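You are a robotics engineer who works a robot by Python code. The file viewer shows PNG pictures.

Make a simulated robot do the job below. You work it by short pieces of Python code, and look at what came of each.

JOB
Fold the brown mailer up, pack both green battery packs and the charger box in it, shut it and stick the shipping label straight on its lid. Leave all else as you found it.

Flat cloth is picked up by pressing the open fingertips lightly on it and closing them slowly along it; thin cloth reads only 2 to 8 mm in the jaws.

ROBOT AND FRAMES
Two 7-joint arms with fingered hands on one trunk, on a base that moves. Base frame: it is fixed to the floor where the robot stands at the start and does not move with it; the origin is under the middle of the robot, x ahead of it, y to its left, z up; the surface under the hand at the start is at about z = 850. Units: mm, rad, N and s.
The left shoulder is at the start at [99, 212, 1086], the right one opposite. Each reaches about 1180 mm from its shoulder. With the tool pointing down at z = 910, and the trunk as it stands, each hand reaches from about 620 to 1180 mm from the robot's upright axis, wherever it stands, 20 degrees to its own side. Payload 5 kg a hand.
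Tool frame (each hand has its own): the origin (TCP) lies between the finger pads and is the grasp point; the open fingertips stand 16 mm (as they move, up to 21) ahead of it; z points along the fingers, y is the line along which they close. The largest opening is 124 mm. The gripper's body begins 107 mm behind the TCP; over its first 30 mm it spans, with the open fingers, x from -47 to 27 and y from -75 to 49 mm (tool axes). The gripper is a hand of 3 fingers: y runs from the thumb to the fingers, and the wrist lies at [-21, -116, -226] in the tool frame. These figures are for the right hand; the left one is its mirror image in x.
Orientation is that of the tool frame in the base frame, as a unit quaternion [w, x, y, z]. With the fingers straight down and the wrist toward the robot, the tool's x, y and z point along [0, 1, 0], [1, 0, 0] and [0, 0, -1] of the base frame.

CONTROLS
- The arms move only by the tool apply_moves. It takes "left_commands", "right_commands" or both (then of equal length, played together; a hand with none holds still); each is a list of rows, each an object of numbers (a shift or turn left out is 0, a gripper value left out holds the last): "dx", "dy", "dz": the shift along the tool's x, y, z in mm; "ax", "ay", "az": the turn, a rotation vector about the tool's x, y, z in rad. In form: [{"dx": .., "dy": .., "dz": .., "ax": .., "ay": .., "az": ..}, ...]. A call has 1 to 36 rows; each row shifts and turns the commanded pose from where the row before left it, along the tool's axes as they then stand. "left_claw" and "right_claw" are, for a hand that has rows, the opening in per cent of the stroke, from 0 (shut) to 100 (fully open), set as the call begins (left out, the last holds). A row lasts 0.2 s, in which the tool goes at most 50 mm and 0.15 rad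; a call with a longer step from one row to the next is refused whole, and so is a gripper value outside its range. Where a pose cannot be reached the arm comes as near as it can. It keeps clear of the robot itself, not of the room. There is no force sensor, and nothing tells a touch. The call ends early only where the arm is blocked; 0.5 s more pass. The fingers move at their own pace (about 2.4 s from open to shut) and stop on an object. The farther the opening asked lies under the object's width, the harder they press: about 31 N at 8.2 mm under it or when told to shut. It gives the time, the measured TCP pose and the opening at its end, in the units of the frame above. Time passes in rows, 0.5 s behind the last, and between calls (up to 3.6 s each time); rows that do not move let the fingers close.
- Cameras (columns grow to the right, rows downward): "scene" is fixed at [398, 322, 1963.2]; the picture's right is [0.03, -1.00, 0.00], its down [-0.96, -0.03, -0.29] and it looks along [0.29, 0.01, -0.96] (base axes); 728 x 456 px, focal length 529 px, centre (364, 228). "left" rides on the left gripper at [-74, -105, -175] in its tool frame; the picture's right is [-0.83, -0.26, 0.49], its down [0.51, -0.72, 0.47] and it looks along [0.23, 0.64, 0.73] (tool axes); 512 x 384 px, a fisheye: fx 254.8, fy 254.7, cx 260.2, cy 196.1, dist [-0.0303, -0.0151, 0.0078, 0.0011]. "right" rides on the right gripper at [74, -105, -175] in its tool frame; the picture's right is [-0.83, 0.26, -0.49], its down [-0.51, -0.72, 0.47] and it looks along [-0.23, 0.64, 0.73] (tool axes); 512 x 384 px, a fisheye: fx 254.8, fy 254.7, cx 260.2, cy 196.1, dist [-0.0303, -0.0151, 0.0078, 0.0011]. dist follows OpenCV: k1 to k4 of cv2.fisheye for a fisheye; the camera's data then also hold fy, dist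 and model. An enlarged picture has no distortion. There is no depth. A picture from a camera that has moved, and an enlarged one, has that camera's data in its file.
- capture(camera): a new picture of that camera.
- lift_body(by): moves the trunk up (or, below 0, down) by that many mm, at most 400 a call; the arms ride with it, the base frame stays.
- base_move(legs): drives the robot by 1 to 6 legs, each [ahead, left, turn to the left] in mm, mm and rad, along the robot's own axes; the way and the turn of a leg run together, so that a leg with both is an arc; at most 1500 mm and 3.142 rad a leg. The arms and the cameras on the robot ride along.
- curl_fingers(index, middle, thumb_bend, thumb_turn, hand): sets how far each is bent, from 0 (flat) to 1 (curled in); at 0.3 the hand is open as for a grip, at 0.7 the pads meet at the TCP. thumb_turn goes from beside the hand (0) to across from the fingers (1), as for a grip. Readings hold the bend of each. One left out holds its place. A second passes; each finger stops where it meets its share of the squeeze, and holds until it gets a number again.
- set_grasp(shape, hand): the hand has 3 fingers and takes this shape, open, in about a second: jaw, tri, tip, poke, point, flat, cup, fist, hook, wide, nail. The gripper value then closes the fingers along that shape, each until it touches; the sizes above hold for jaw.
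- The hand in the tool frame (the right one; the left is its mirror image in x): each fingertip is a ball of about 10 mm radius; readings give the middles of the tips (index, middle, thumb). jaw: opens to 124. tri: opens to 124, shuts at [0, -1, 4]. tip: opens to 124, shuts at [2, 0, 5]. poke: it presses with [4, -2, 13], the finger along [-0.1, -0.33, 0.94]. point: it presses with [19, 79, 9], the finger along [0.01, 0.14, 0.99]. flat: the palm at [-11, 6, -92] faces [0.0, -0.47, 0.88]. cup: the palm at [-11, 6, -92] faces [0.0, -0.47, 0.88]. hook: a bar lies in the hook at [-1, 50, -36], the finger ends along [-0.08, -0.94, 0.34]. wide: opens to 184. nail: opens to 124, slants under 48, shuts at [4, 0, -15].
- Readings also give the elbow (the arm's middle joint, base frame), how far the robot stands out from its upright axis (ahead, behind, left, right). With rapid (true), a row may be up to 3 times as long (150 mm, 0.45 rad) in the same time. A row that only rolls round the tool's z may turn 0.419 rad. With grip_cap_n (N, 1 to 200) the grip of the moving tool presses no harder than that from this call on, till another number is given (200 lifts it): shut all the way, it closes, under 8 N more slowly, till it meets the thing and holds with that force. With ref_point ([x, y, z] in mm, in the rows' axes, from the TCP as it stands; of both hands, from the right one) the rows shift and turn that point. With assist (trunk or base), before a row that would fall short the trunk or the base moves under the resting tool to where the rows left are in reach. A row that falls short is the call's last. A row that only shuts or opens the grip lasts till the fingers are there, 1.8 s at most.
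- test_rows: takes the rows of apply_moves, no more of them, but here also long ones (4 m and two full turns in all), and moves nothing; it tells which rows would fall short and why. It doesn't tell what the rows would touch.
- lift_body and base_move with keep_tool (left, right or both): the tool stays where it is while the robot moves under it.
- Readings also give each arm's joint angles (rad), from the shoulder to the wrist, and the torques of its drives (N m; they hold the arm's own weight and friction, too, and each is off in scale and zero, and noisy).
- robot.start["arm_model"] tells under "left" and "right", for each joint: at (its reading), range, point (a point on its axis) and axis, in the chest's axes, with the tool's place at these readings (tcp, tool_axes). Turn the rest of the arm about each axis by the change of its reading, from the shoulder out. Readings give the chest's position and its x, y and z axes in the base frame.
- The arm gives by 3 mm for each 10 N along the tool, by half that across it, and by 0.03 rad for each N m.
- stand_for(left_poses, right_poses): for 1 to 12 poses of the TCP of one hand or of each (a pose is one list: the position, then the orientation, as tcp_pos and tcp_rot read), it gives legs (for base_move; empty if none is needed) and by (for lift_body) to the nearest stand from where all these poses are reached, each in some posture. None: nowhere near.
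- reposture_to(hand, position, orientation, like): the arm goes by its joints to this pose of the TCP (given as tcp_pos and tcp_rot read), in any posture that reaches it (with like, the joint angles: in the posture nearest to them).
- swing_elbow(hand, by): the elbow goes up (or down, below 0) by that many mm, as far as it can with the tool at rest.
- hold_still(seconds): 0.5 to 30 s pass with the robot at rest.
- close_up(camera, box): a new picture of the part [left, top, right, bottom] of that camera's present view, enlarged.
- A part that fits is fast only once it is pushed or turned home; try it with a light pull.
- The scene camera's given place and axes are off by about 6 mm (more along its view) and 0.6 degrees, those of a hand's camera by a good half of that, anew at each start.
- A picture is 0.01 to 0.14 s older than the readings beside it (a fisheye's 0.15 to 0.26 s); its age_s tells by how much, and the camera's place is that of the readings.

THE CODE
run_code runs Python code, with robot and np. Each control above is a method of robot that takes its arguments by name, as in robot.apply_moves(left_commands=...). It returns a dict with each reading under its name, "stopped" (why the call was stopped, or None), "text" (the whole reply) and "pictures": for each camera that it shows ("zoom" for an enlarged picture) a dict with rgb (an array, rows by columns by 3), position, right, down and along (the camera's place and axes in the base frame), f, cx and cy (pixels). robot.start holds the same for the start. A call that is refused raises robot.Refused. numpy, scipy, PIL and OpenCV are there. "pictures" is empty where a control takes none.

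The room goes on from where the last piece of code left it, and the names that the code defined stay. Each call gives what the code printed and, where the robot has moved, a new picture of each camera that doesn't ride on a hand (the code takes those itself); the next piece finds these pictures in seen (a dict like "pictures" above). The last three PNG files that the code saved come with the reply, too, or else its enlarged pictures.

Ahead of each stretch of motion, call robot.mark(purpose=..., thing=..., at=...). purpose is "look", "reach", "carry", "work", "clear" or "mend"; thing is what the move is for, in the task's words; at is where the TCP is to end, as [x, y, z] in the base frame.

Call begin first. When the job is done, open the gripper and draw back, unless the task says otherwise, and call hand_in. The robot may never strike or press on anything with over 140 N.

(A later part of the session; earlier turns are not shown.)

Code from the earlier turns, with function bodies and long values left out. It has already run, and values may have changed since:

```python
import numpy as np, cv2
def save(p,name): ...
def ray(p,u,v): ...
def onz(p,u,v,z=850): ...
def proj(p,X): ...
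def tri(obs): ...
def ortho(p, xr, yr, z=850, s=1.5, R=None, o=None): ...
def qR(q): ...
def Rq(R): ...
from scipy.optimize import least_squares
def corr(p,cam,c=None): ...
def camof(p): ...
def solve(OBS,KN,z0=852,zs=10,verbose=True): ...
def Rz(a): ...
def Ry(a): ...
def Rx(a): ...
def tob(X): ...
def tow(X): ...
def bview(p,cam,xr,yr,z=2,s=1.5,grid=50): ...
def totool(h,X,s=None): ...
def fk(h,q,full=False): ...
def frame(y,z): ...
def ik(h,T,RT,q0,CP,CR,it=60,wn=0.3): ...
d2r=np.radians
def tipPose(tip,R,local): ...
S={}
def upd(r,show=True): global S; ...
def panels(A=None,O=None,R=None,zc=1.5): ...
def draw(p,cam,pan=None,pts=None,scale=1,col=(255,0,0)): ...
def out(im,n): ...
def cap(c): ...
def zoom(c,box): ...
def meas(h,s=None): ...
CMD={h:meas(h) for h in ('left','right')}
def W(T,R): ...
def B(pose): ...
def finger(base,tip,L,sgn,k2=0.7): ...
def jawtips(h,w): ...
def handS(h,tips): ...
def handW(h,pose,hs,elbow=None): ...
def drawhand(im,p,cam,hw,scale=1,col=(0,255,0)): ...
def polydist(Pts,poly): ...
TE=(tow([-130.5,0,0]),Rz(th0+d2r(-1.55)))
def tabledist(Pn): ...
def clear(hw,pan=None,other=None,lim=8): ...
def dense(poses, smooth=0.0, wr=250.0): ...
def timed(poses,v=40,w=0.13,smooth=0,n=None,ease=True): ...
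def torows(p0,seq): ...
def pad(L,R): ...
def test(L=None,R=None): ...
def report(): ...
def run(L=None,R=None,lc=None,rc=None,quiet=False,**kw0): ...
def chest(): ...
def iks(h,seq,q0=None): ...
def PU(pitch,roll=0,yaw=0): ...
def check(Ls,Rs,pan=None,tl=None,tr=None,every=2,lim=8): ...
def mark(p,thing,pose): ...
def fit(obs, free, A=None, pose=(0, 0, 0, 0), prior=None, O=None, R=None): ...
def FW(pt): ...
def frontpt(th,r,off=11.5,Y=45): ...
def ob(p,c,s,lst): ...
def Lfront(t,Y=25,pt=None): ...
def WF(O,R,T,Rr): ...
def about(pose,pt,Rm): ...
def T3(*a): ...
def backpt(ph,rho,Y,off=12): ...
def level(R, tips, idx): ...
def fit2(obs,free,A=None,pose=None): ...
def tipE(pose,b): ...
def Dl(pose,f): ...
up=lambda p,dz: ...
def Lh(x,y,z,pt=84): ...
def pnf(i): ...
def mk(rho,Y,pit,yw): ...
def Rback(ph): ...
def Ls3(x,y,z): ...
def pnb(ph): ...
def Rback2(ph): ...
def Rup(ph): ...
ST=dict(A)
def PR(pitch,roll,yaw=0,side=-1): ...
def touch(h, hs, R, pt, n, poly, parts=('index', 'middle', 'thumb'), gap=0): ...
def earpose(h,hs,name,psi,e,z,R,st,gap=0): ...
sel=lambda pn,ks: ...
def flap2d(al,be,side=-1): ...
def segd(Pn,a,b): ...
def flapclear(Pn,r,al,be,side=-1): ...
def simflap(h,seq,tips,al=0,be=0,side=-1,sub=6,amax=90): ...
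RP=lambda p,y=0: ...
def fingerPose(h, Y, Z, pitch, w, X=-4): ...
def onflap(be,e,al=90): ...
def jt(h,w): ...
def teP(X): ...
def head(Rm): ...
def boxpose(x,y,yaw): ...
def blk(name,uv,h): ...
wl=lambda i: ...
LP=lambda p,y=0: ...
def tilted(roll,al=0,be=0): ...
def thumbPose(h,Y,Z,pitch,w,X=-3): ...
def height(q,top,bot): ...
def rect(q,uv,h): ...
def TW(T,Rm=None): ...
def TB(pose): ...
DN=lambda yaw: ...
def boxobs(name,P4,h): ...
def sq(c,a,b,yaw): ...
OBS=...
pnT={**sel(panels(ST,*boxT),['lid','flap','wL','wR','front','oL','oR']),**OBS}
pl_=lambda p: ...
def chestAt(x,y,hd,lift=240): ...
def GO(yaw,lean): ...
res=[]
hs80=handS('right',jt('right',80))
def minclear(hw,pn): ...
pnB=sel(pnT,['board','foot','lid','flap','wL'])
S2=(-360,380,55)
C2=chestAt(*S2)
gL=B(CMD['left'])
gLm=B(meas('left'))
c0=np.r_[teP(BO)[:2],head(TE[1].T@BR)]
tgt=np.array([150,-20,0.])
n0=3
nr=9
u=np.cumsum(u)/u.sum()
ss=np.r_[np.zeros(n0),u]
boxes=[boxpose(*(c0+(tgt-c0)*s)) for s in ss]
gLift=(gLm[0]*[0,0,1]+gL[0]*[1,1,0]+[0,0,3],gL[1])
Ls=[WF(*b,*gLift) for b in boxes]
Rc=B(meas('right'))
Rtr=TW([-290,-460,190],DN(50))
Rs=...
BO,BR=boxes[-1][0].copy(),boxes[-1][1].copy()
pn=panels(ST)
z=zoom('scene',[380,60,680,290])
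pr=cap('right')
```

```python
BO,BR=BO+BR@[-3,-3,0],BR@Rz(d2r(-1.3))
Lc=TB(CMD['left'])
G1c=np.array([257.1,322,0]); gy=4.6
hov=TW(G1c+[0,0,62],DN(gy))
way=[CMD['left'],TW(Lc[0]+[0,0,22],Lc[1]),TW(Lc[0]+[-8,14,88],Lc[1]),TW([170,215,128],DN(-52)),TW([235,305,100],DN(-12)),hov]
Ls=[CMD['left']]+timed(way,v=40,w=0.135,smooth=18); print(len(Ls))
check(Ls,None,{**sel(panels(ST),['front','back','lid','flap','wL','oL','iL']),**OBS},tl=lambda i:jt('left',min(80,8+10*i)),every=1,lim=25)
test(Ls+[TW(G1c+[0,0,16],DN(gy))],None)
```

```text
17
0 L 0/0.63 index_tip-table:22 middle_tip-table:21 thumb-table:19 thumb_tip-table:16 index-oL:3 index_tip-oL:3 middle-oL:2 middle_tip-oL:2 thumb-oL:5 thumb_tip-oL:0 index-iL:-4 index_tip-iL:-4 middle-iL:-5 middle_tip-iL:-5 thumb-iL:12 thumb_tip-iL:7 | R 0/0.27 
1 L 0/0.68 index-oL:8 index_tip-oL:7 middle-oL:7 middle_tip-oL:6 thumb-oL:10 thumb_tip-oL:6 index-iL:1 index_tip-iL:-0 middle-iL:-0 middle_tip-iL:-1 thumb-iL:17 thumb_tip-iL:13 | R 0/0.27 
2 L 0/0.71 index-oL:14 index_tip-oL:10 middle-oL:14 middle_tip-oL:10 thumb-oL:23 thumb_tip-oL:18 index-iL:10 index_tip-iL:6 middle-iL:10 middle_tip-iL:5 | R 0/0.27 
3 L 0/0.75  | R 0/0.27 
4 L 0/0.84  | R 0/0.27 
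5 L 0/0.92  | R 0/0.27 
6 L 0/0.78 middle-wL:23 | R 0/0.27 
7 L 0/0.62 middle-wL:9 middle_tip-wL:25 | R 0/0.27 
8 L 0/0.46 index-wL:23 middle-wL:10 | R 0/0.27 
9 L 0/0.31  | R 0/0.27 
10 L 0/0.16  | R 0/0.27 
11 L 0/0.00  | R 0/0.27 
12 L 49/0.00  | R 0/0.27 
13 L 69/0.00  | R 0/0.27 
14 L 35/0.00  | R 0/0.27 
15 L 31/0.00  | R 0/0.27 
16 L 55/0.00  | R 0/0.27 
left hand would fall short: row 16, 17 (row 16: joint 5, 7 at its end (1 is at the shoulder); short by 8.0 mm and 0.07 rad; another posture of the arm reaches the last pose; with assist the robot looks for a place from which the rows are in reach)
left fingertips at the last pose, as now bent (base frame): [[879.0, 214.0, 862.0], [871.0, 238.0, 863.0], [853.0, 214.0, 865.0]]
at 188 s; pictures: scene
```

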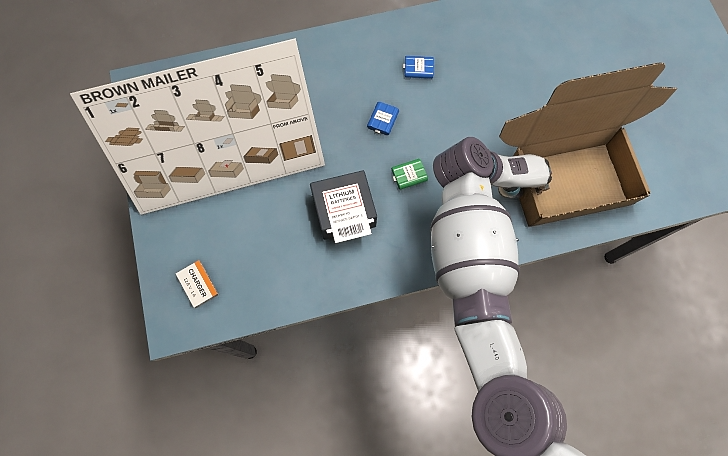

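```python
def fkw(h,q,C_=None):
    CP_,CR_=chest() if C_ is None else C_
    t,R_,pts,axs=fk(h,q,True); return CP_+CR_@t,CR_@R_,CP_+CR_@pts[3]
def flippath(h,qa,qb,pts,n=24):
    # wrist joints go straight from qa to qb while the TCP follows pts (world)
    pts=np.array(pts); d=np.r_[0,np.cumsum(np.linalg.norm(np.diff(pts,axis=0),axis=1)+1e-6)]; d/=d[-1]; o=[];qs=[]
    for s in np.linspace(0,1,n):
        q=np.array(qa)*(1-s)+np.array(qb)*s; tg=np.array([np.interp(s,d,pts[:,i]) for i in range(3)])
        sol=least_squares(lambda v:np.r_[fkw(h,np.r_[v,q[4:]])[0]-tg,(v-q[:4])*8],q[:4]); q=np.r_[sol.x,q[4:]]
        T_,R_,el=fkw(h,q); o.append((tg,R_)); qs.append(q)
    return o,qs
up=TW(Lc[0]+[-8,14,90],Lc[1])
qa=iks('left',[up]*3)[-1][0]
qb,e,m,el=ik('left',*hov,np.array([1.1,0.4,-0.7,1.0,0.6,-1.1,0.2]),*chest()); print(qa.round(2),qb.round(2),e,m,teP(el).round(0))
fp,qs=flippath('left',qa,qb,[up[0],TW([130,200,140]),TW([190,290,125]),hov[0]])
Ls=[CMD['left']]+timed([CMD['left'],TW(Lc[0]+[0,0,22],Lc[1]),up]+fp[1:-1]+[hov],v=40,w=0.14,smooth=6); print(len(Ls))
RtrN=TW([-290,-460,190],DN(40))
qra=np.array(S['right_joint angles']); qrb,e,m,el=ik('right',*RtrN,np.array([0.6,1.0,-0.8,2.1,0.8,-1.0,-0.3]),*chest()); print(qra,qrb.round(2),e,m,teP(el).round(0))
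fr,qsr=flippath('right',qra,qrb,[CMD['right'][0],TW([-230,-500,230]),RtrN[0]])
Rs=timed([CMD['right']]+fr[1:-1]+[RtrN],v=40,w=0.14,smooth=0); print(len(Rs))
for i in range(0,24,3): print(i,(TE[1].T@fp[i][1][:,2]).round(2),(TE[1].T@fp[i][1][:,1]).round(2),qs[i].round(2),'|',qsr[i].round(2))
check(Ls,Rs,{**sel(panels(ST),['front','back','lid','flap','wL','oL','iL']),**OBS},tl=lambda i:jt('left',min(80,8+10*i)),every=1,lim=25)
test(Ls+[TW(G1c+[0,0,16],DN(gy))],Rs)
```

```text
[ 1.5   0.47 -1.15  0.87 -1.09  1.31  1.74] [ 1.34  0.48 -0.82  0.92  0.71 -1.02  0.34] 3.778342007395433e-13 0.8808880982830585 [-299.  397.  283.]
22
[ 1.66  1.87 -1.57  2.24 -1.27  0.82  2.49] [ 1.17  1.92 -1.21  2.29  1.81 -0.59 -0.43] 2.646875152109598e-13 0.21925527275600976 [-751. -697.  577.]
12
0 [-0.   -0.26 -0.97] [ 0.   -0.97  0.26] [ 1.5   0.47 -1.15  0.87 -1.09  1.31  1.74] | [ 1.66  1.86 -1.57  2.24 -1.27  0.82  2.49]
3 [ 0.25 -0.43 -0.87] [ 0.04 -0.89  0.45] [ 1.4   0.67 -1.15  1.11 -0.85  1.    1.56] | [ 1.56  1.91 -1.56  2.17 -0.87  0.64  2.11]
6 [ 0.46 -0.47 -0.75] [ 0.14 -0.8   0.58] [ 1.3   0.82 -1.14  1.3  -0.62  0.7   1.38] | [ 1.46  1.96 -1.56  2.17 -0.47  0.45  1.73]
9 [ 0.62 -0.39 -0.68] [ 0.29 -0.69  0.66] [ 1.21  0.89 -1.12  1.41 -0.38  0.4   1.19] | [ 1.37  1.99 -1.53  2.21 -0.06  0.27  1.35]
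12 [ 0.71 -0.24 -0.67] [ 0.46 -0.56  0.69] [ 1.15  0.91 -1.09  1.47 -0.15  0.1   1.01] | [ 1.31  2.01 -1.48  2.27  0.34  0.09  0.97]
15 [ 0.68 -0.07 -0.73] [ 0.64 -0.41  0.65] [ 1.13  0.88 -1.03  1.51  0.08 -0.21  0.83] | [ 1.26  2.02 -1.42  2.35  0.74 -0.1   0.59]
18 [ 0.54  0.05 -0.84] [ 0.82 -0.24  0.51] [ 1.15  0.78 -0.96  1.44  0.32 -0.51  0.65] | [ 1.23  2.   -1.34  2.38  1.14 -0.28  0.21]
21 [ 0.27  0.08 -0.96] [ 0.96 -0.06  0.26] [ 1.22  0.63 -0.88  1.23  0.55 -0.81  0.46] | [ 1.2   1.96 -1.25  2.35  1.54 -0.46 -0.17]
0 L 0/0.63 index_tip-table:22 middle_tip-table:21 thumb-table:19 thumb_tip-table:16 index-oL:3 index_tip-oL:3 middle-oL:2 middle_tip-oL:2 thumb-oL:5 thumb_tip-oL:0 index-iL:-4 index_tip-iL:-4 middle-iL:-5 middle_tip-iL:-5 thumb-iL:12 thumb_tip-iL:7 | R 0/0.30 
1 L 0/0.68 index-oL:8 index_tip-oL:7 middle-oL:7 middle_tip-oL:7 thumb-oL:10 thumb_tip-oL:5 index-iL:1 index_tip-iL:0 middle-iL:0 middle_tip-iL:-0 thumb-iL:17 thumb_tip-iL:12 | R 0/0.33 
2 L 0/0.71 index-oL:14 index_tip-oL:10 middle-oL:14 middle_tip-oL:9 thumb-oL:22 thumb_tip-oL:18 index-iL:9 index_tip-iL:5 middle-iL:9 middle_tip-iL:5 thumb_tip-iL:25 | R 0/0.35 
3 L 0/0.73  | R 0/0.35 
4 L 0/0.84  | R 0/0.31 
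5 L 0/0.95  | R 0/0.27 
6 L 0/1.07  | R 0/0.18 
7 L 0/1.16  | R 0/0.14 
8 L 0/1.16  | R 0/0.13 
9 L 0/1.12  | R 0/0.16 
10 L 0/1.08  | R 0/0.20 
11 L 0/1.05  | R 0/0.22 
12 L 0/1.02  | R 0/0.22 
13 L 0/1.01  | R 0/0.22 
14 L 0/1.02  | R 0/0.22 
15 L 0/1.00  | R 0/0.22 
16 L 0/0.96  | R 0/0.22 
17 L 0/0.95  | R 0/0.22 
18 L 0/0.97  | R 0/0.22 
19 L 0/1.03  | R 0/0.22 
20 L 0/0.95  | R 0/0.22 
21 L 0/0.88  | R 0/0.22 
every row is in reach
left fingertips at the last pose, as now bent (base frame): [[879.0, 214.0, 862.0], [871.0, 238.0, 863.0], [853.0, 214.0, 865.0]]
right fingertips at the last pose, as now bent (base frame): [[582.0, -631.0, 1035.0], [604.0, -644.0, 1035.0], [521.0, -739.0, 1036.0]]
at 188 s; pictures: scene
```

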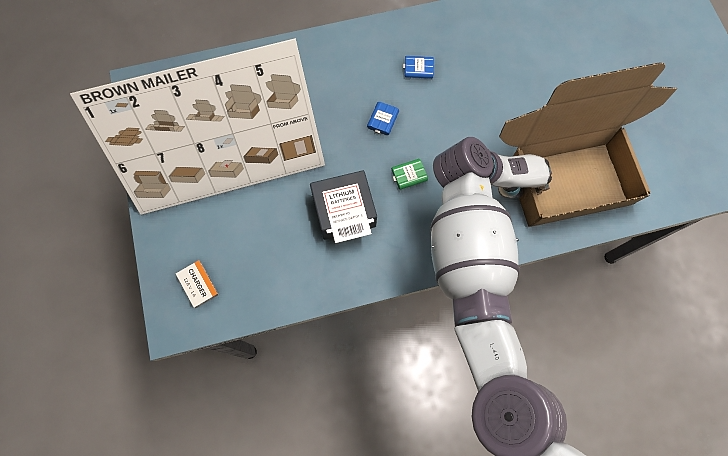

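```python
mark('reach','green battery pack',Ls[-1])
run(Ls,None,lc=80/1.24)
pl=cap('left')
def packbox(c,yaw,a=57,b=69,h=19): return boxobs('p',sq(c,a,b,yaw),h)
out(draw(pl,'left',packbox(G1c,gy),pts=[TW([615,606,10])],scale=2),'b.png')
z=zoom('scene',[470,50,690,250]); out(draw(z,'scene',panels(ST),scale=2),'a.png')
pr=cap('right'); uv=proj(corr(pr,'right'),TW([615,606,10])); print(uv)
zr=zoom('right',[uv[0]-30,uv[1]-25,uv[0]+30,uv[1]+25]); out(draw(zr,'right',OBS,pts=[TW([615,606,10])],scale=2),'c.png')
```

```text
["left joints allow a turn about the tool's z of: [0.873, -1.222]"]
left tcp [104.9 346.3  60.9] err [ 2.7 -1.2 -1.1] [-0.3 -0.2  0.1] w 77.5 bend [0.44, 0.44, 0.46, 1.0]
   tips [[155.0, 342.6, 55.8], [152.3, 367.5, 55.7], [54.3, 340.5, 57.3]] 
   q [1.897, 0.508, -2.206, 0.916, 1.58, -0.525, 0.656] tq [53.61, 1.11, 17.39, -7.16, -0.05, 0.89, 0.55]
right tcp [-426.8 -449.1  188.1] err [ 0.2 -2.3 -1.9] [-0.1 -0.2  0.1] w 103.9 bend [0.37, 0.36, 0.37, 0.98]
   tips [[-396.1, -396.3, 183.4], [-376.1, -410.9, 183.5], [-466.6, -499.1, 185.0]] 
   q [1.66, 1.868, -1.567, 2.243, -1.271, 0.822, 2.496] tq [7.95, 7.91, 17.57, 0.74, 0.72, -1.84, 0.53]
[311.24  43.42]
at 195 s; pictures: scene, b.png, a.png, c.png
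```

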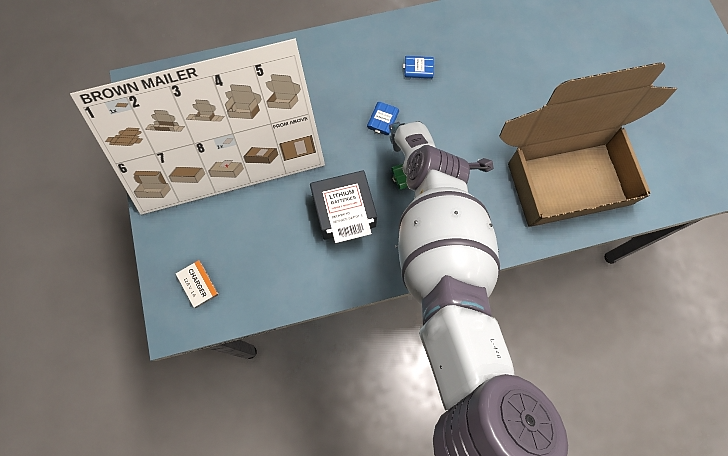

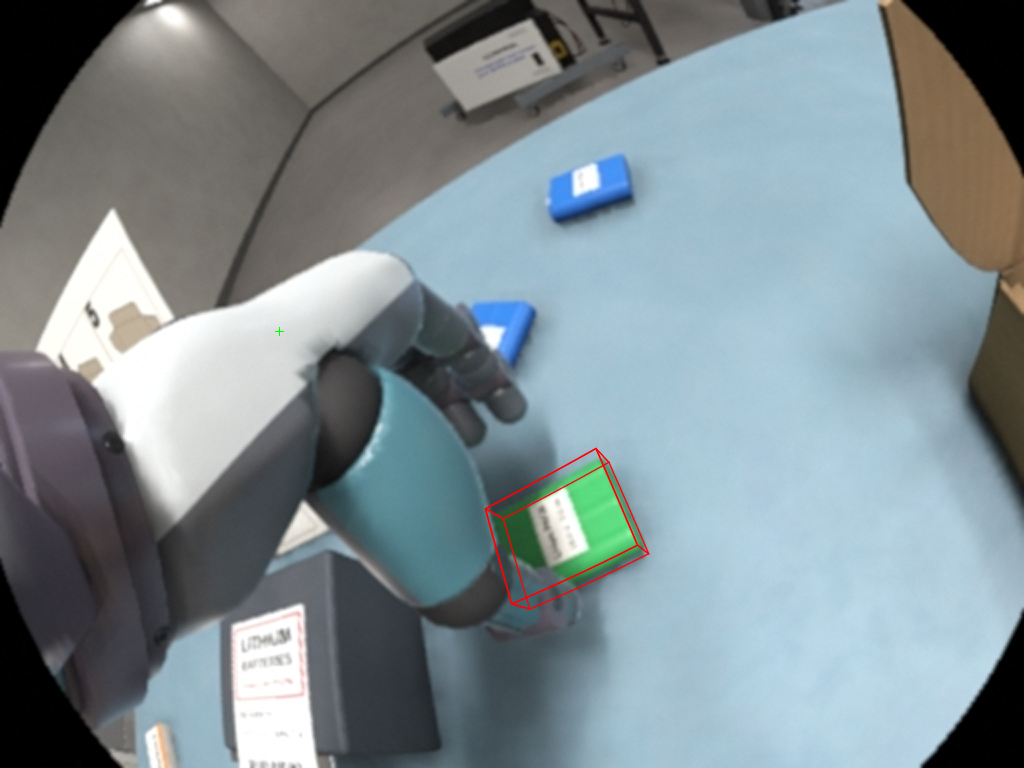

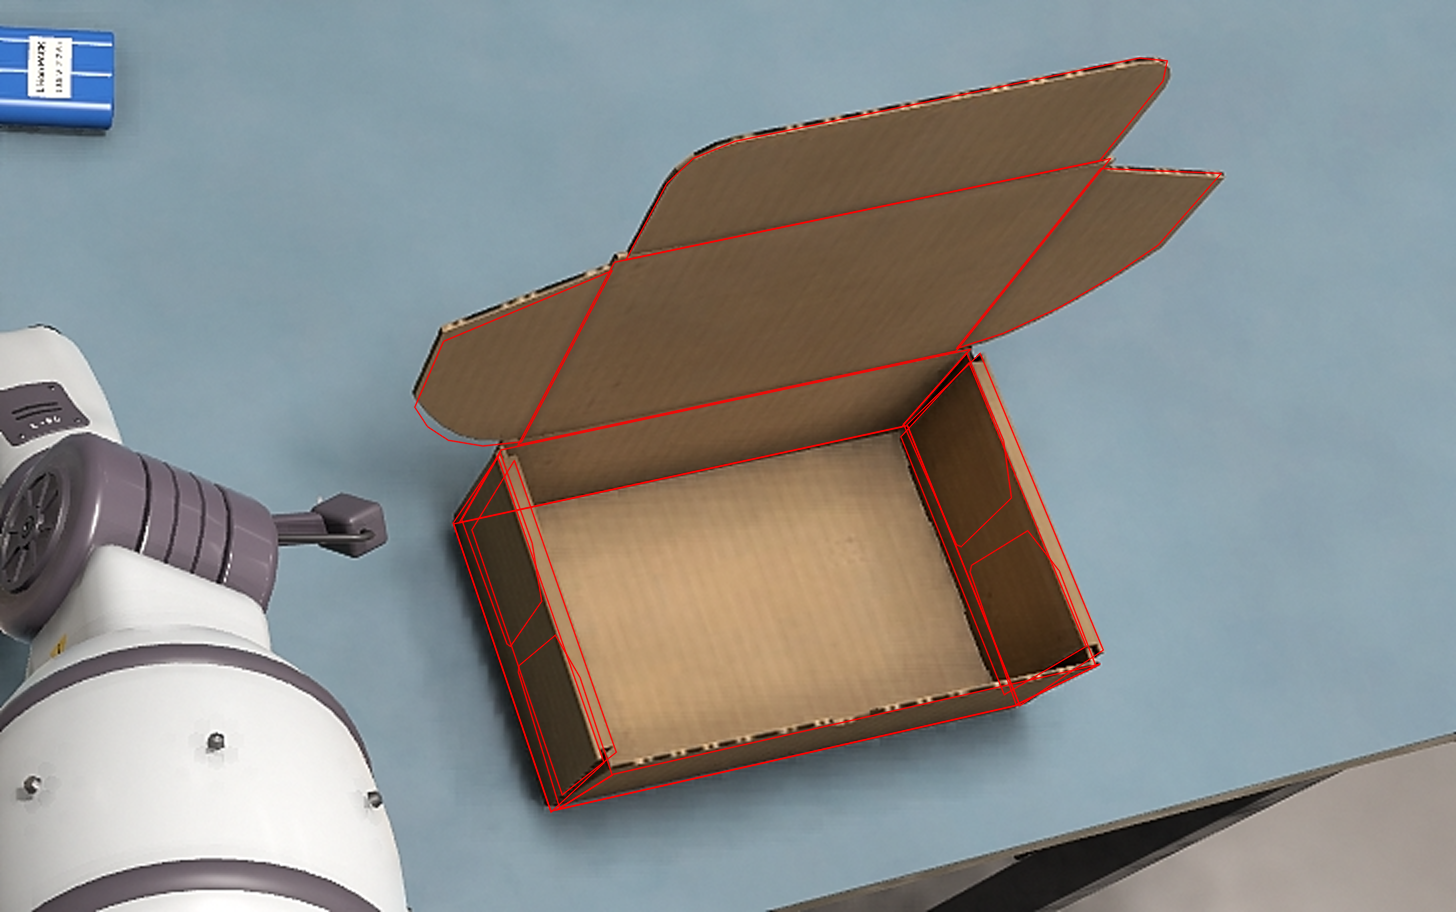

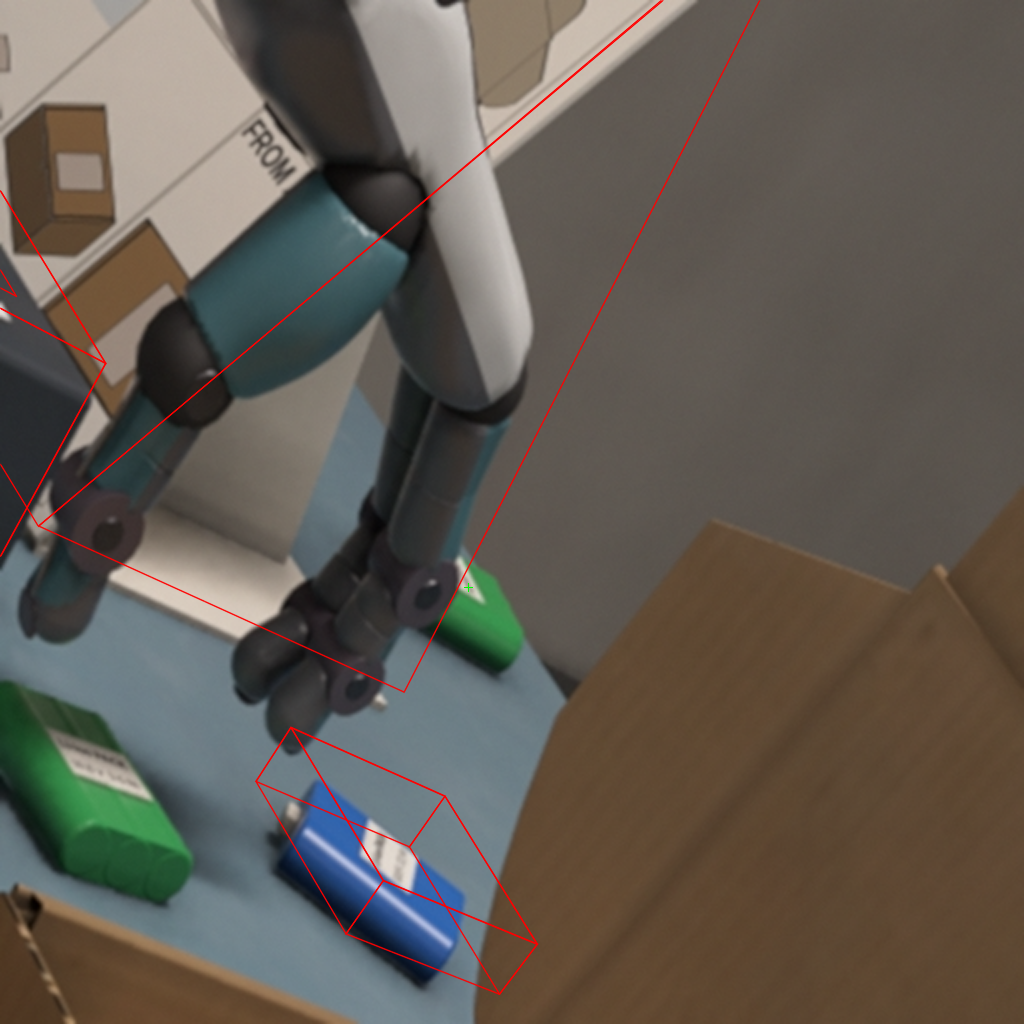

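```python
g=TW(G1c+[-1.5,1,17],DN(gy))
mark('reach','green battery pack',g)
run(timed([CMD['left'],g],v=20),None,quiet=True)
run([g],None,lc=0)
pl=cap('left'); out(draw(pl,'left',packbox(G1c,gy),scale=2),'b.png')
zr=zoom('right',[uv[0]-22,uv[1]-16,uv[0]+14,uv[1]+16]); out(draw(zr,'right',None,pts=[TW([615,606,10])],scale=2),'c.png')
```

```text
["left joints allow a turn about the tool's z of: [0.0, -1.222]"]
left tcp [100.9 345.8  16.7] err [ 0.1 -2.6 -0.3] [-0.3 -0.2  0.1] w 47.5 bend [0.55, 0.55, 0.56, 1.0]
   tips [[135.0, 340.9, 11.9], [133.2, 365.1, 11.7], [66.3, 341.7, 13.6]] 
   q [1.81, 0.506, -2.129, 0.874, 1.503, -0.513, 0.663] tq [52.22, 2.08, 17.66, -6.24, 0.21, 0.95, 0.42]
right tcp [-426.6 -448.6  189.4] err [ 0.4 -1.8 -0.6] [-0.1 -0.2  0.2] w 103.9 bend [0.37, 0.36, 0.37, 0.98]
   tips [[-396.0, -395.7, 184.7], [-375.9, -410.3, 184.8], [-466.2, -498.7, 186.3]] 
   q [1.662, 1.868, -1.566, 2.243, -1.271, 0.822, 2.496] tq [7.37, 7.44, 17.51, 0.55, 0.66, -1.94, 0.51]
at 199 s; pictures: scene, b.png, c.png
```

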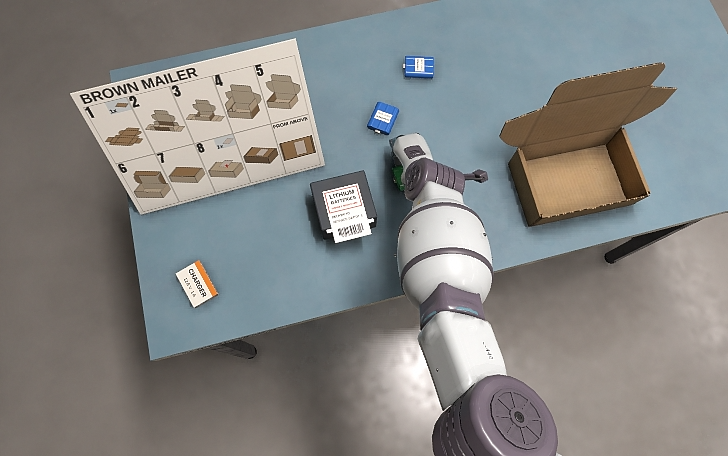

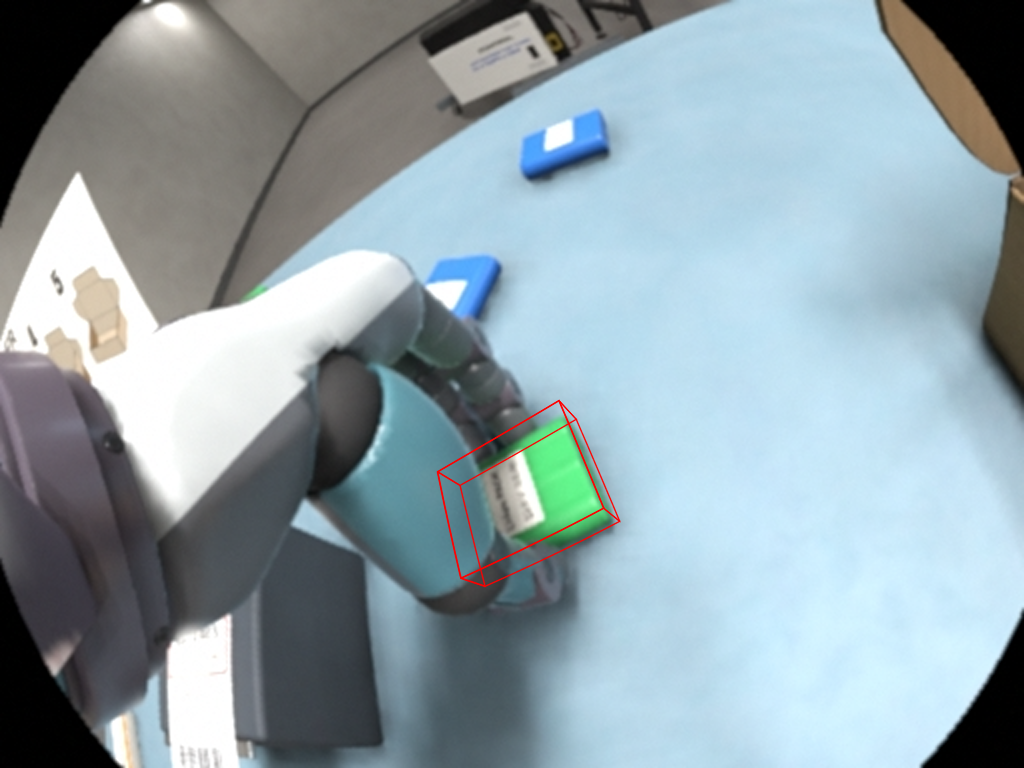

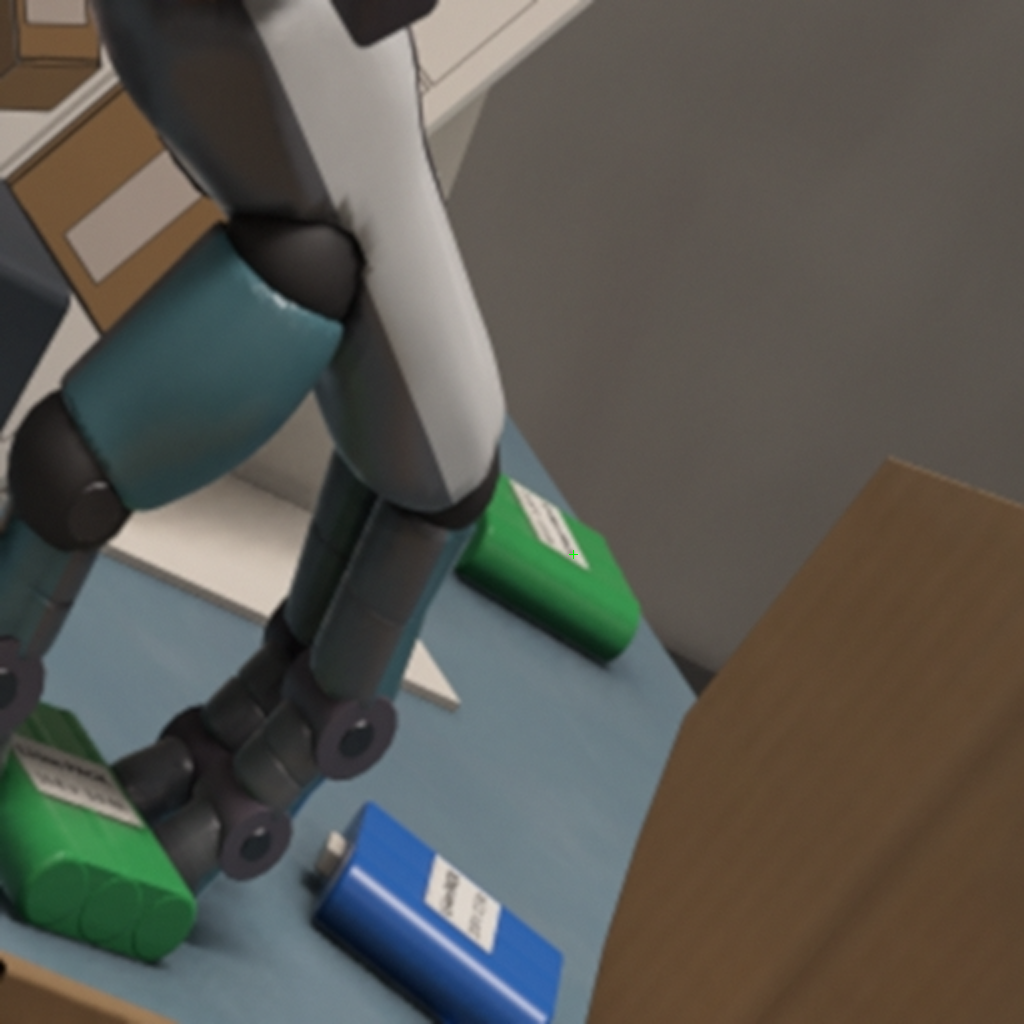

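```python
def tipsW(h):
    T_,R_=meas(h); return [T_+R_@np.array(f) for f in S[h+'_fingertips']]
def circ(im,p,cam,C_,r,scale=2,col=(255,255,0)):
    q=corr(p,cam); uvc=proj(q,C_); d=C_-q['position']; a=np.cross(d,[0,0,1.]); a/=np.linalg.norm(a)
    rr=np.linalg.norm(proj(q,C_+a*r)-uvc); cv2.circle(im,tuple(np.round(uvc*scale).astype(int)),int(rr*scale),col,1,cv2.LINE_AA); return im
u2=proj(corr(pr,'right'),TW(G1c+[0,0,20]))
zr=zoom('right',[u2[0]-16,u2[1]-16,u2[0]+16,u2[1]+16]); im=draw(zr,'right',packbox(G1c,gy),scale=2)
for t in tipsW('left'): circ(im,zr,'right',t,10)
out(im,'c.png')
zl=zoom('left',[215,180,325,310]); im=draw(zl,'left',packbox(G1c,gy),scale=2)
for t in tipsW('left'): circ(im,zl,'left',t,10)
out(im,'b.png'); print(S['left_fingertips'])
```

```text
[[-8.4, 33.4, 5.0], [15.9, 34.2, 5.0], [-0.4, -34.8, 3.0]]
at 199 s; pictures: c.png, b.png
```

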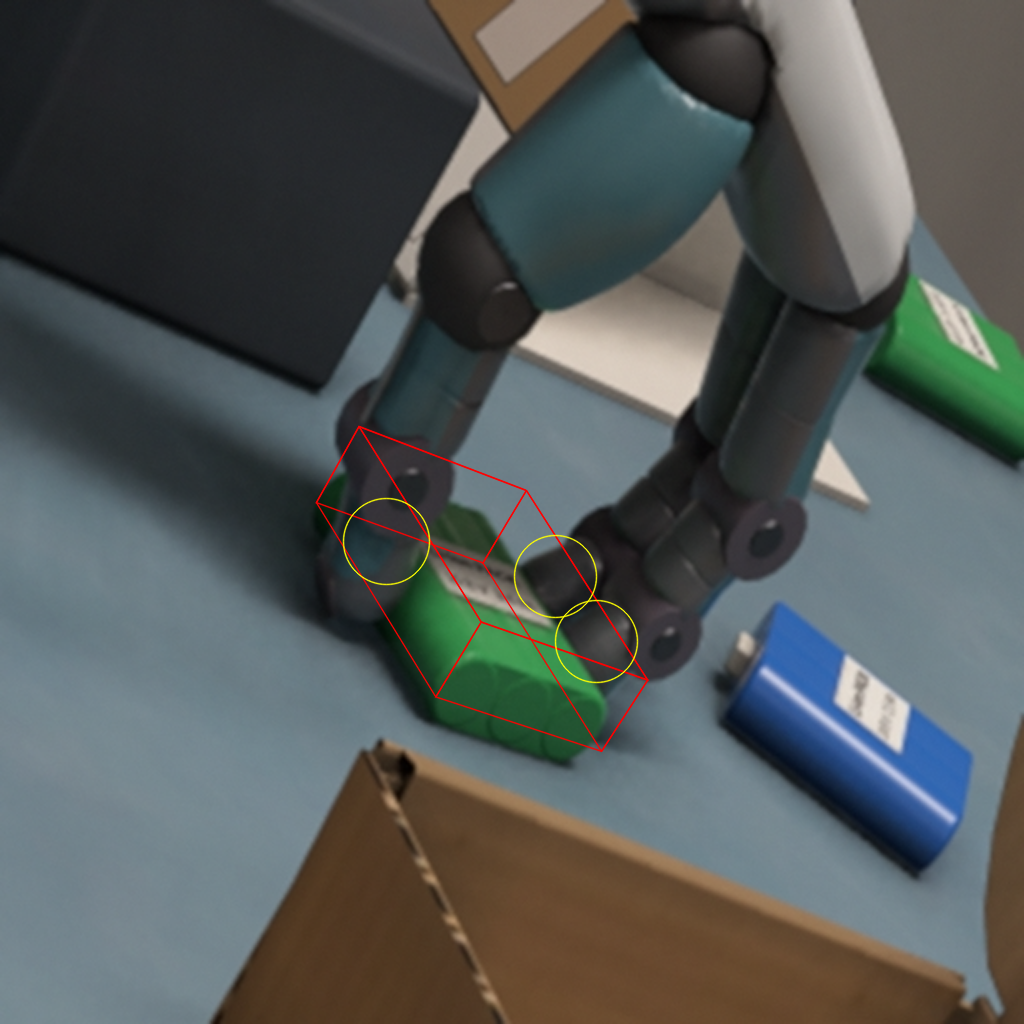

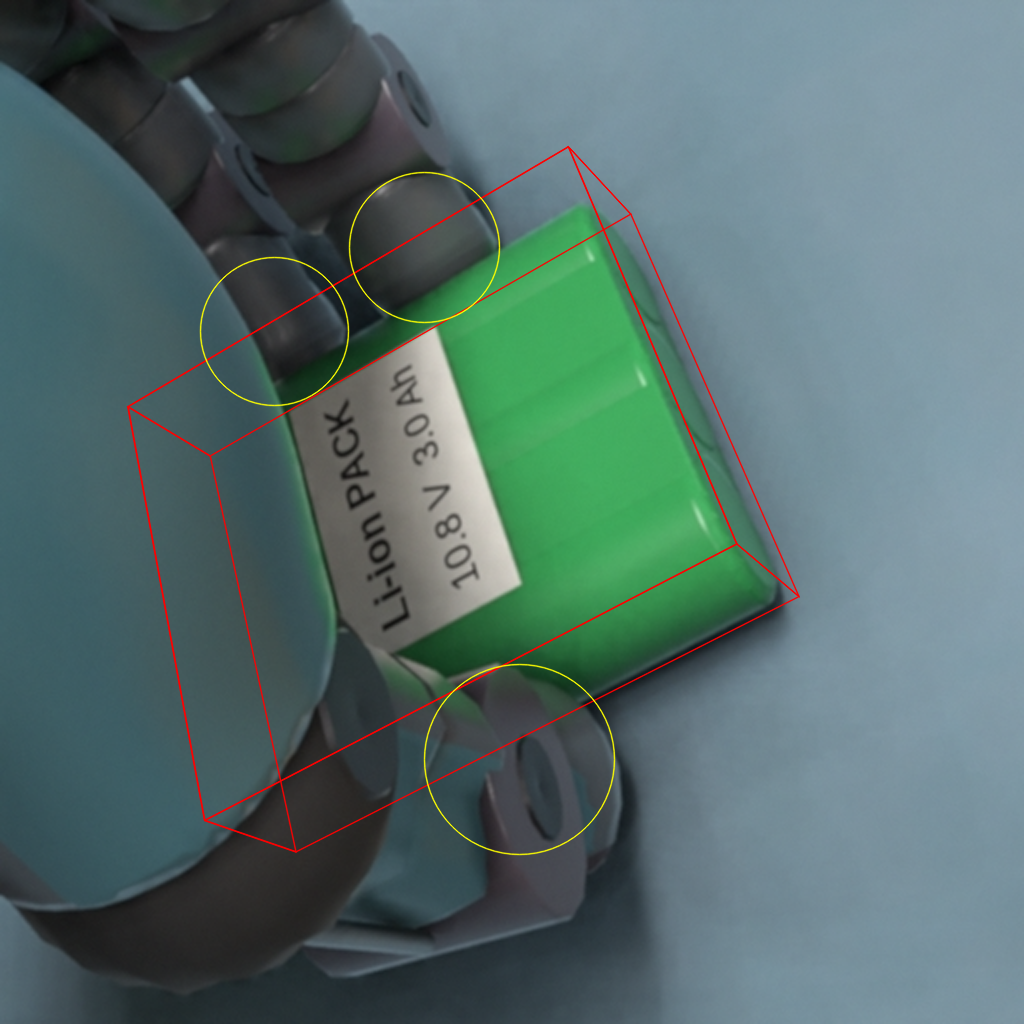

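```python
def handS2(h,tips):
    # hand model with the protruding finger knuckles added
    P_,r_,n_=handS(h,tips); tips=np.array(tips,float); ex=[]
    for k in (0,1):
        t=tips[k]; ky=np.interp(t[1],[10,33,62,72],[47,61,76,80]); ex.append([t[0],ky,-38-6*k])
    return np.vstack([P_,ex]),np.r_[r_,11,11],n_+['index','middle']
_handS=handS
def check2(Ls,Rs,pan=None,tl=None,tr=None,every=1,lim=8,skip=('table',)):
    Ls,Rs,n=pad(Ls or [CMD['left']],Rs or [CMD['right']])
    il=iks('left',Ls); ir=iks('right',Rs)
    for i in sorted(set(range(0,n,every))|{n-1}):
        f=lambda t,h:(S[h+'_fingertips'] if t is None else (t(i) if callable(t) else t))
        a=handW('left',Ls[i],handS2('left',f(tl,'left')),il[i][3]); b=handW('right',Rs[i],handS2('right',f(tr,'right')),ir[i][3])
        pn=pan(i) if callable(pan) else pan
        fl=lambda s:' '.join(w for w in s.split(' ') if not any(k in w for k in skip))
        print(i,f'L {il[i][1]:.0f}/{il[i][2]:.2f}',fl(clear(a,pn,b,lim)),f'| R {ir[i][1]:.0f}/{ir[i][2]:.2f}',fl(clear(b,pn,None,lim)))
over=W([-5,55,112],FW(90)); put=W([-5,55,20],FW(90))
way=[CMD['left'],TW([250,320,55],DN(gy)),TW([170,250,125],DN(2)),W([-8,100,130],FW(90)),over]
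Ls=timed(way,v=40,w=0.12,smooth=20)
check2(Ls+timed([over,put],v=25),None,{**sel(panels(ST),['front','back','lid','flap','wL','oL','iL']),**OBS},tl=lambda i:jt('left',48 if i<len(Ls) else 66),lim=20)
mark('carry','green battery pack',put)
run(Ls,None)
pl=cap('left'); out(draw(pl,'left',panels(ST),scale=2),'b.png')
zr=zoom('right',[uv[0]-18,uv[1]-16,uv[0]+14,uv[1]+16]); out(draw(zr,'right',None,pts=[TW([615,606,10])],scale=2),'c.png')
```

```text
0 L 0/0.64  | R 0/0.27 
1 L 0/0.77  | R 0/0.27 
2 L 0/0.89  | R 0/0.27 
3 L 0/0.98  | R 0/0.27 
4 L 0/1.01  | R 0/0.27 
5 L 0/0.95  | R 0/0.27 
6 L 0/0.90 index-wL:9 middle-wL:16 | R 0/0.27 
7 L 0/0.86 index-wL:16 middle-wL:16 | R 0/0.27 
8 L 0/0.82  | R 0/0.27 
9 L 0/0.80 index-lid:20 | R 0/0.27 
10 L 0/0.79 index-lid:18 middle-lid:19 | R 0/0.27 
11 L 0/0.80 index-lid:13 middle-lid:13 | R 0/0.27 
12 L 0/0.82 thumb-front:16 middle-back:19 index-lid:11 middle-lid:11 | R 0/0.27 
13 L 0/0.84 thumb-front:10 index-back:10 middle-back:12 index-lid:8 middle-lid:8 | R 0/0.27 
14 L 0/0.83 thumb-front:8 index-back:7 middle-back:7 index-lid:10 middle-lid:7 | R 0/0.27 
15 L 0/0.82 thumb-front:7 thumb_tip-front:20 index-back:7 middle-back:6 index-lid:17 middle-lid:10 | R 0/0.27 
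["left joints allow a turn about the tool's z of: [0.524, -2.094]"]
left tcp [ -6.9  52.7 113.7] err [-1.9 -2.3  1.7] [-0.2  0.  -0.1] w 45.2 bend [0.55, 0.55, 0.57, 1.0]
   tips [[26.5, 44.2, 108.7], [27.3, 68.5, 108.6], [-41.7, 52.3, 110.7]] 
   q [2.007, 0.408, -2.082, 1.464, 1.054, -0.843, 1.335] tq [50.74, 1.38, 23.08, -3.67, -0.69, 0.37, 0.58]
right tcp [-426.4 -448.4  189.7] err [ 0.6 -1.6 -0.3] [-0.1 -0.2  0.2] w 103.9 bend [0.37, 0.36, 0.37, 0.98]
   tips [[-395.9, -395.5, 185.0], [-375.8, -410.1, 185.1], [-466.1, -498.5, 186.6]] 
   q [1.663, 1.869, -1.562, 2.244, -1.269, 0.826, 2.496] tq [7.35, 6.98, 16.97, -0.05, 0.68, -2.09, 0.49]
at 202 s; pictures: scene, b.png, c.png
```

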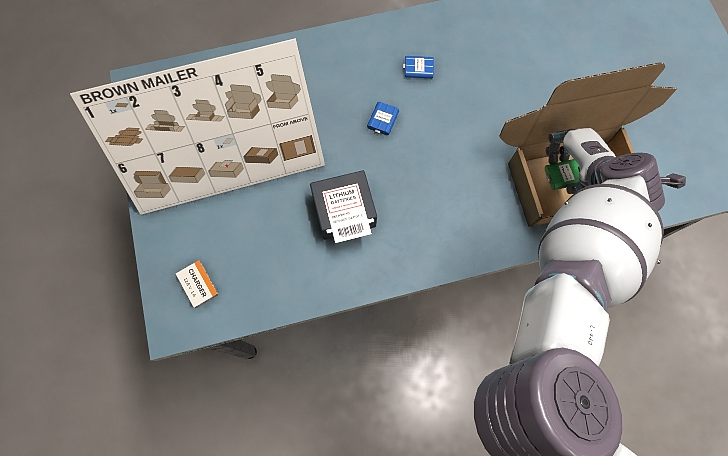

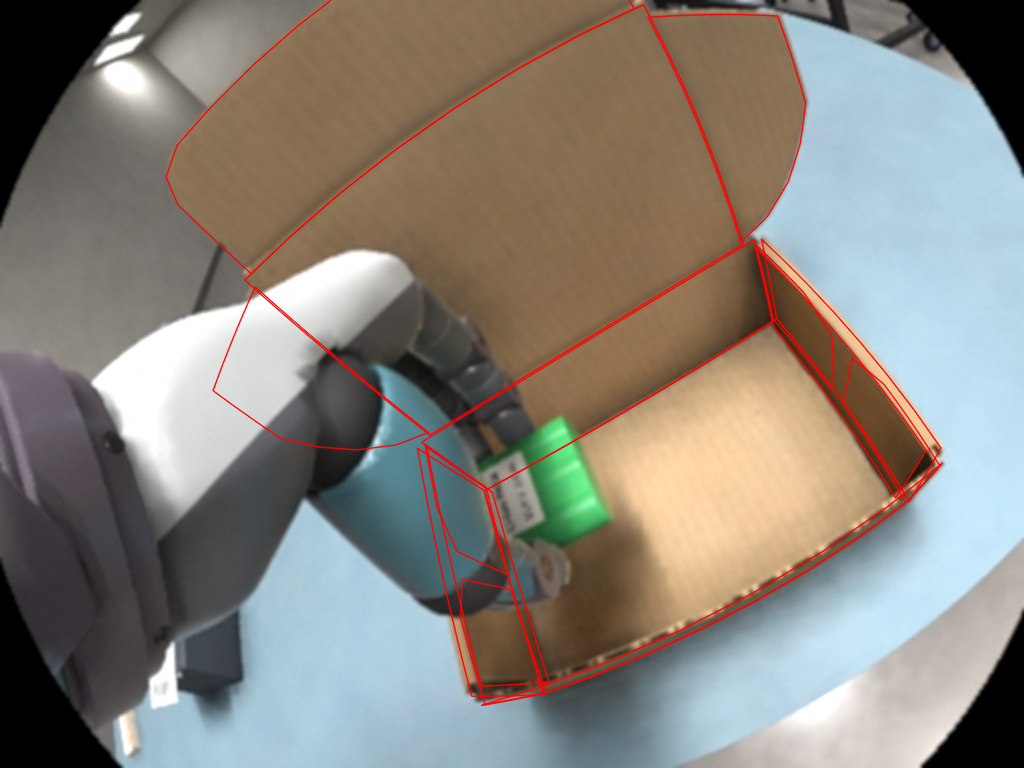

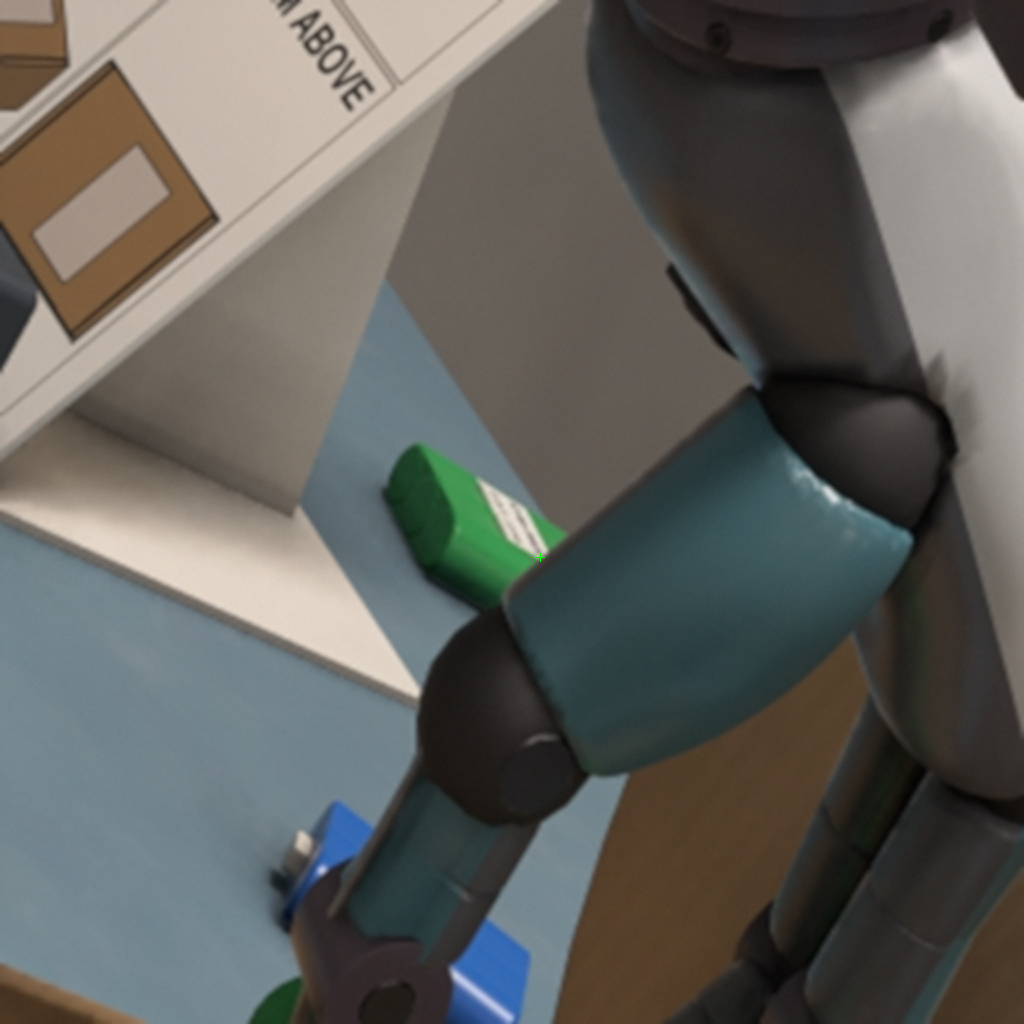

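```python
put=W([-4,55,19.5],FW(90))
run(timed([CMD['left'],put],v=28),None,quiet=True); report()
Ltr=TW([-115,-10,170],DN(-22))
mark('clear','green battery pack',Ltr)
run([put],None,lc=68/1.24,quiet=True); report()
Ls=timed([put,W([-5,55,105],FW(90)),W([-70,50,150],FW(90)),Ltr],v=45,w=0.12,smooth=15)
run(Ls,None)
z=zoom('scene',[470,50,690,250]); out(draw(z,'scene',panels(ST),scale=2),'a.png')
zr=zoom('right',[uv[0]-18,uv[1]-16,uv[0]+14,uv[1]+16]); out(draw(zr,'right',None,pts=[TW([615,606,10])],scale=2),'c.png')
```

```text
left tcp [-5.2 53.  19.6] err [-1.2 -2.   0.1] [-0.2  0.  -0.2] w 44.8 bend [0.55, 0.55, 0.58, 1.0]
   tips [[28.2, 44.5, 14.6], [29.1, 68.8, 14.5], [-40.4, 54.6, 16.6]] 
   q [1.876, 0.363, -2.115, 1.367, 0.944, -0.764, 1.401] tq [51.27, 2.4, 21.72, -2.61, -0.45, 0.1, 0.5]
right tcp [-426.5 -448.6  189.4] err [ 0.5 -1.8 -0.6] [-0.1 -0.2  0.2] w 103.9 bend [0.37, 0.36, 0.37, 0.98]
   tips [[-395.9, -395.7, 184.7], [-375.8, -410.2, 184.8], [-466.1, -498.6, 186.3]] 
   q [1.66, 1.866, -1.567, 2.241, -1.271, 0.822, 2.496] tq [7.91, 7.9, 17.21, 0.42, 0.69, -2.05, 0.54]
left tcp [-5.4 53.1 19.5] err [-1.4 -1.9  0. ] [-0.2  0.  -0.2] w 67.8 bend [0.48, 0.48, 0.49, 1.0]
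   tips [[38.9, 43.9, 14.4], [38.8, 69.3, 14.7], [-51.4, 52.8, 16.5]] 
   q [1.876, 0.363, -2.115, 1.367, 0.942, -0.764, 1.403] tq [50.46, 1.34, 21.56, -3.35, -0.43, 0.09, 0.48]
right tcp [-426.6 -448.5  189.4] err [ 0.4 -1.7 -0.6] [-0.1 -0.2  0.2] w 103.9 bend [0.37, 0.36, 0.37, 0.98]
   tips [[-396.0, -395.7, 184.7], [-375.9, -410.2, 184.8], [-466.2, -498.6, 186.3]] 
   q [1.66, 1.866, -1.567, 2.241, -1.271, 0.822, 2.496] tq [7.85, 7.87, 17.36, 0.71, 0.64, -2.01, 0.51]
["left joints allow a turn about the tool's z of: [0.698, -1.92]"]
left tcp [-262.7    5.7  167.9] err [-0.4 -1.4 -2.1] [ 0.2 -0.3 -0.1] w 67.9 bend [0.48, 0.48, 0.49, 1.0]
   tips [[-224.4, -18.5, 162.9], [-216.4, 4.3, 163.6], [-304.2, 21.9, 164.4]] 
   q [2.154, 0.607, -2.098, 2.173, 0.841, -0.951, 1.466] tq [39.16, 0.38, 21.4, -0.67, -0.61, 0.11, 0.46]
right tcp [-426.5 -448.7  189.4] err [ 0.5 -1.8 -0.6] [-0.1 -0.2  0.2] w 103.9 bend [0.37, 0.36, 0.37, 0.98]
   tips [[-395.9, -395.8, 184.7], [-375.8, -410.3, 184.8], [-466.1, -498.7, 186.3]] 
   q [1.66, 1.868, -1.567, 2.243, -1.271, 0.822, 2.496] tq [7.9, 7.92, 17.39, 0.8, 0.6, -1.94, 0.54]
at 207 s; pictures: scene, a.png, c.png
```

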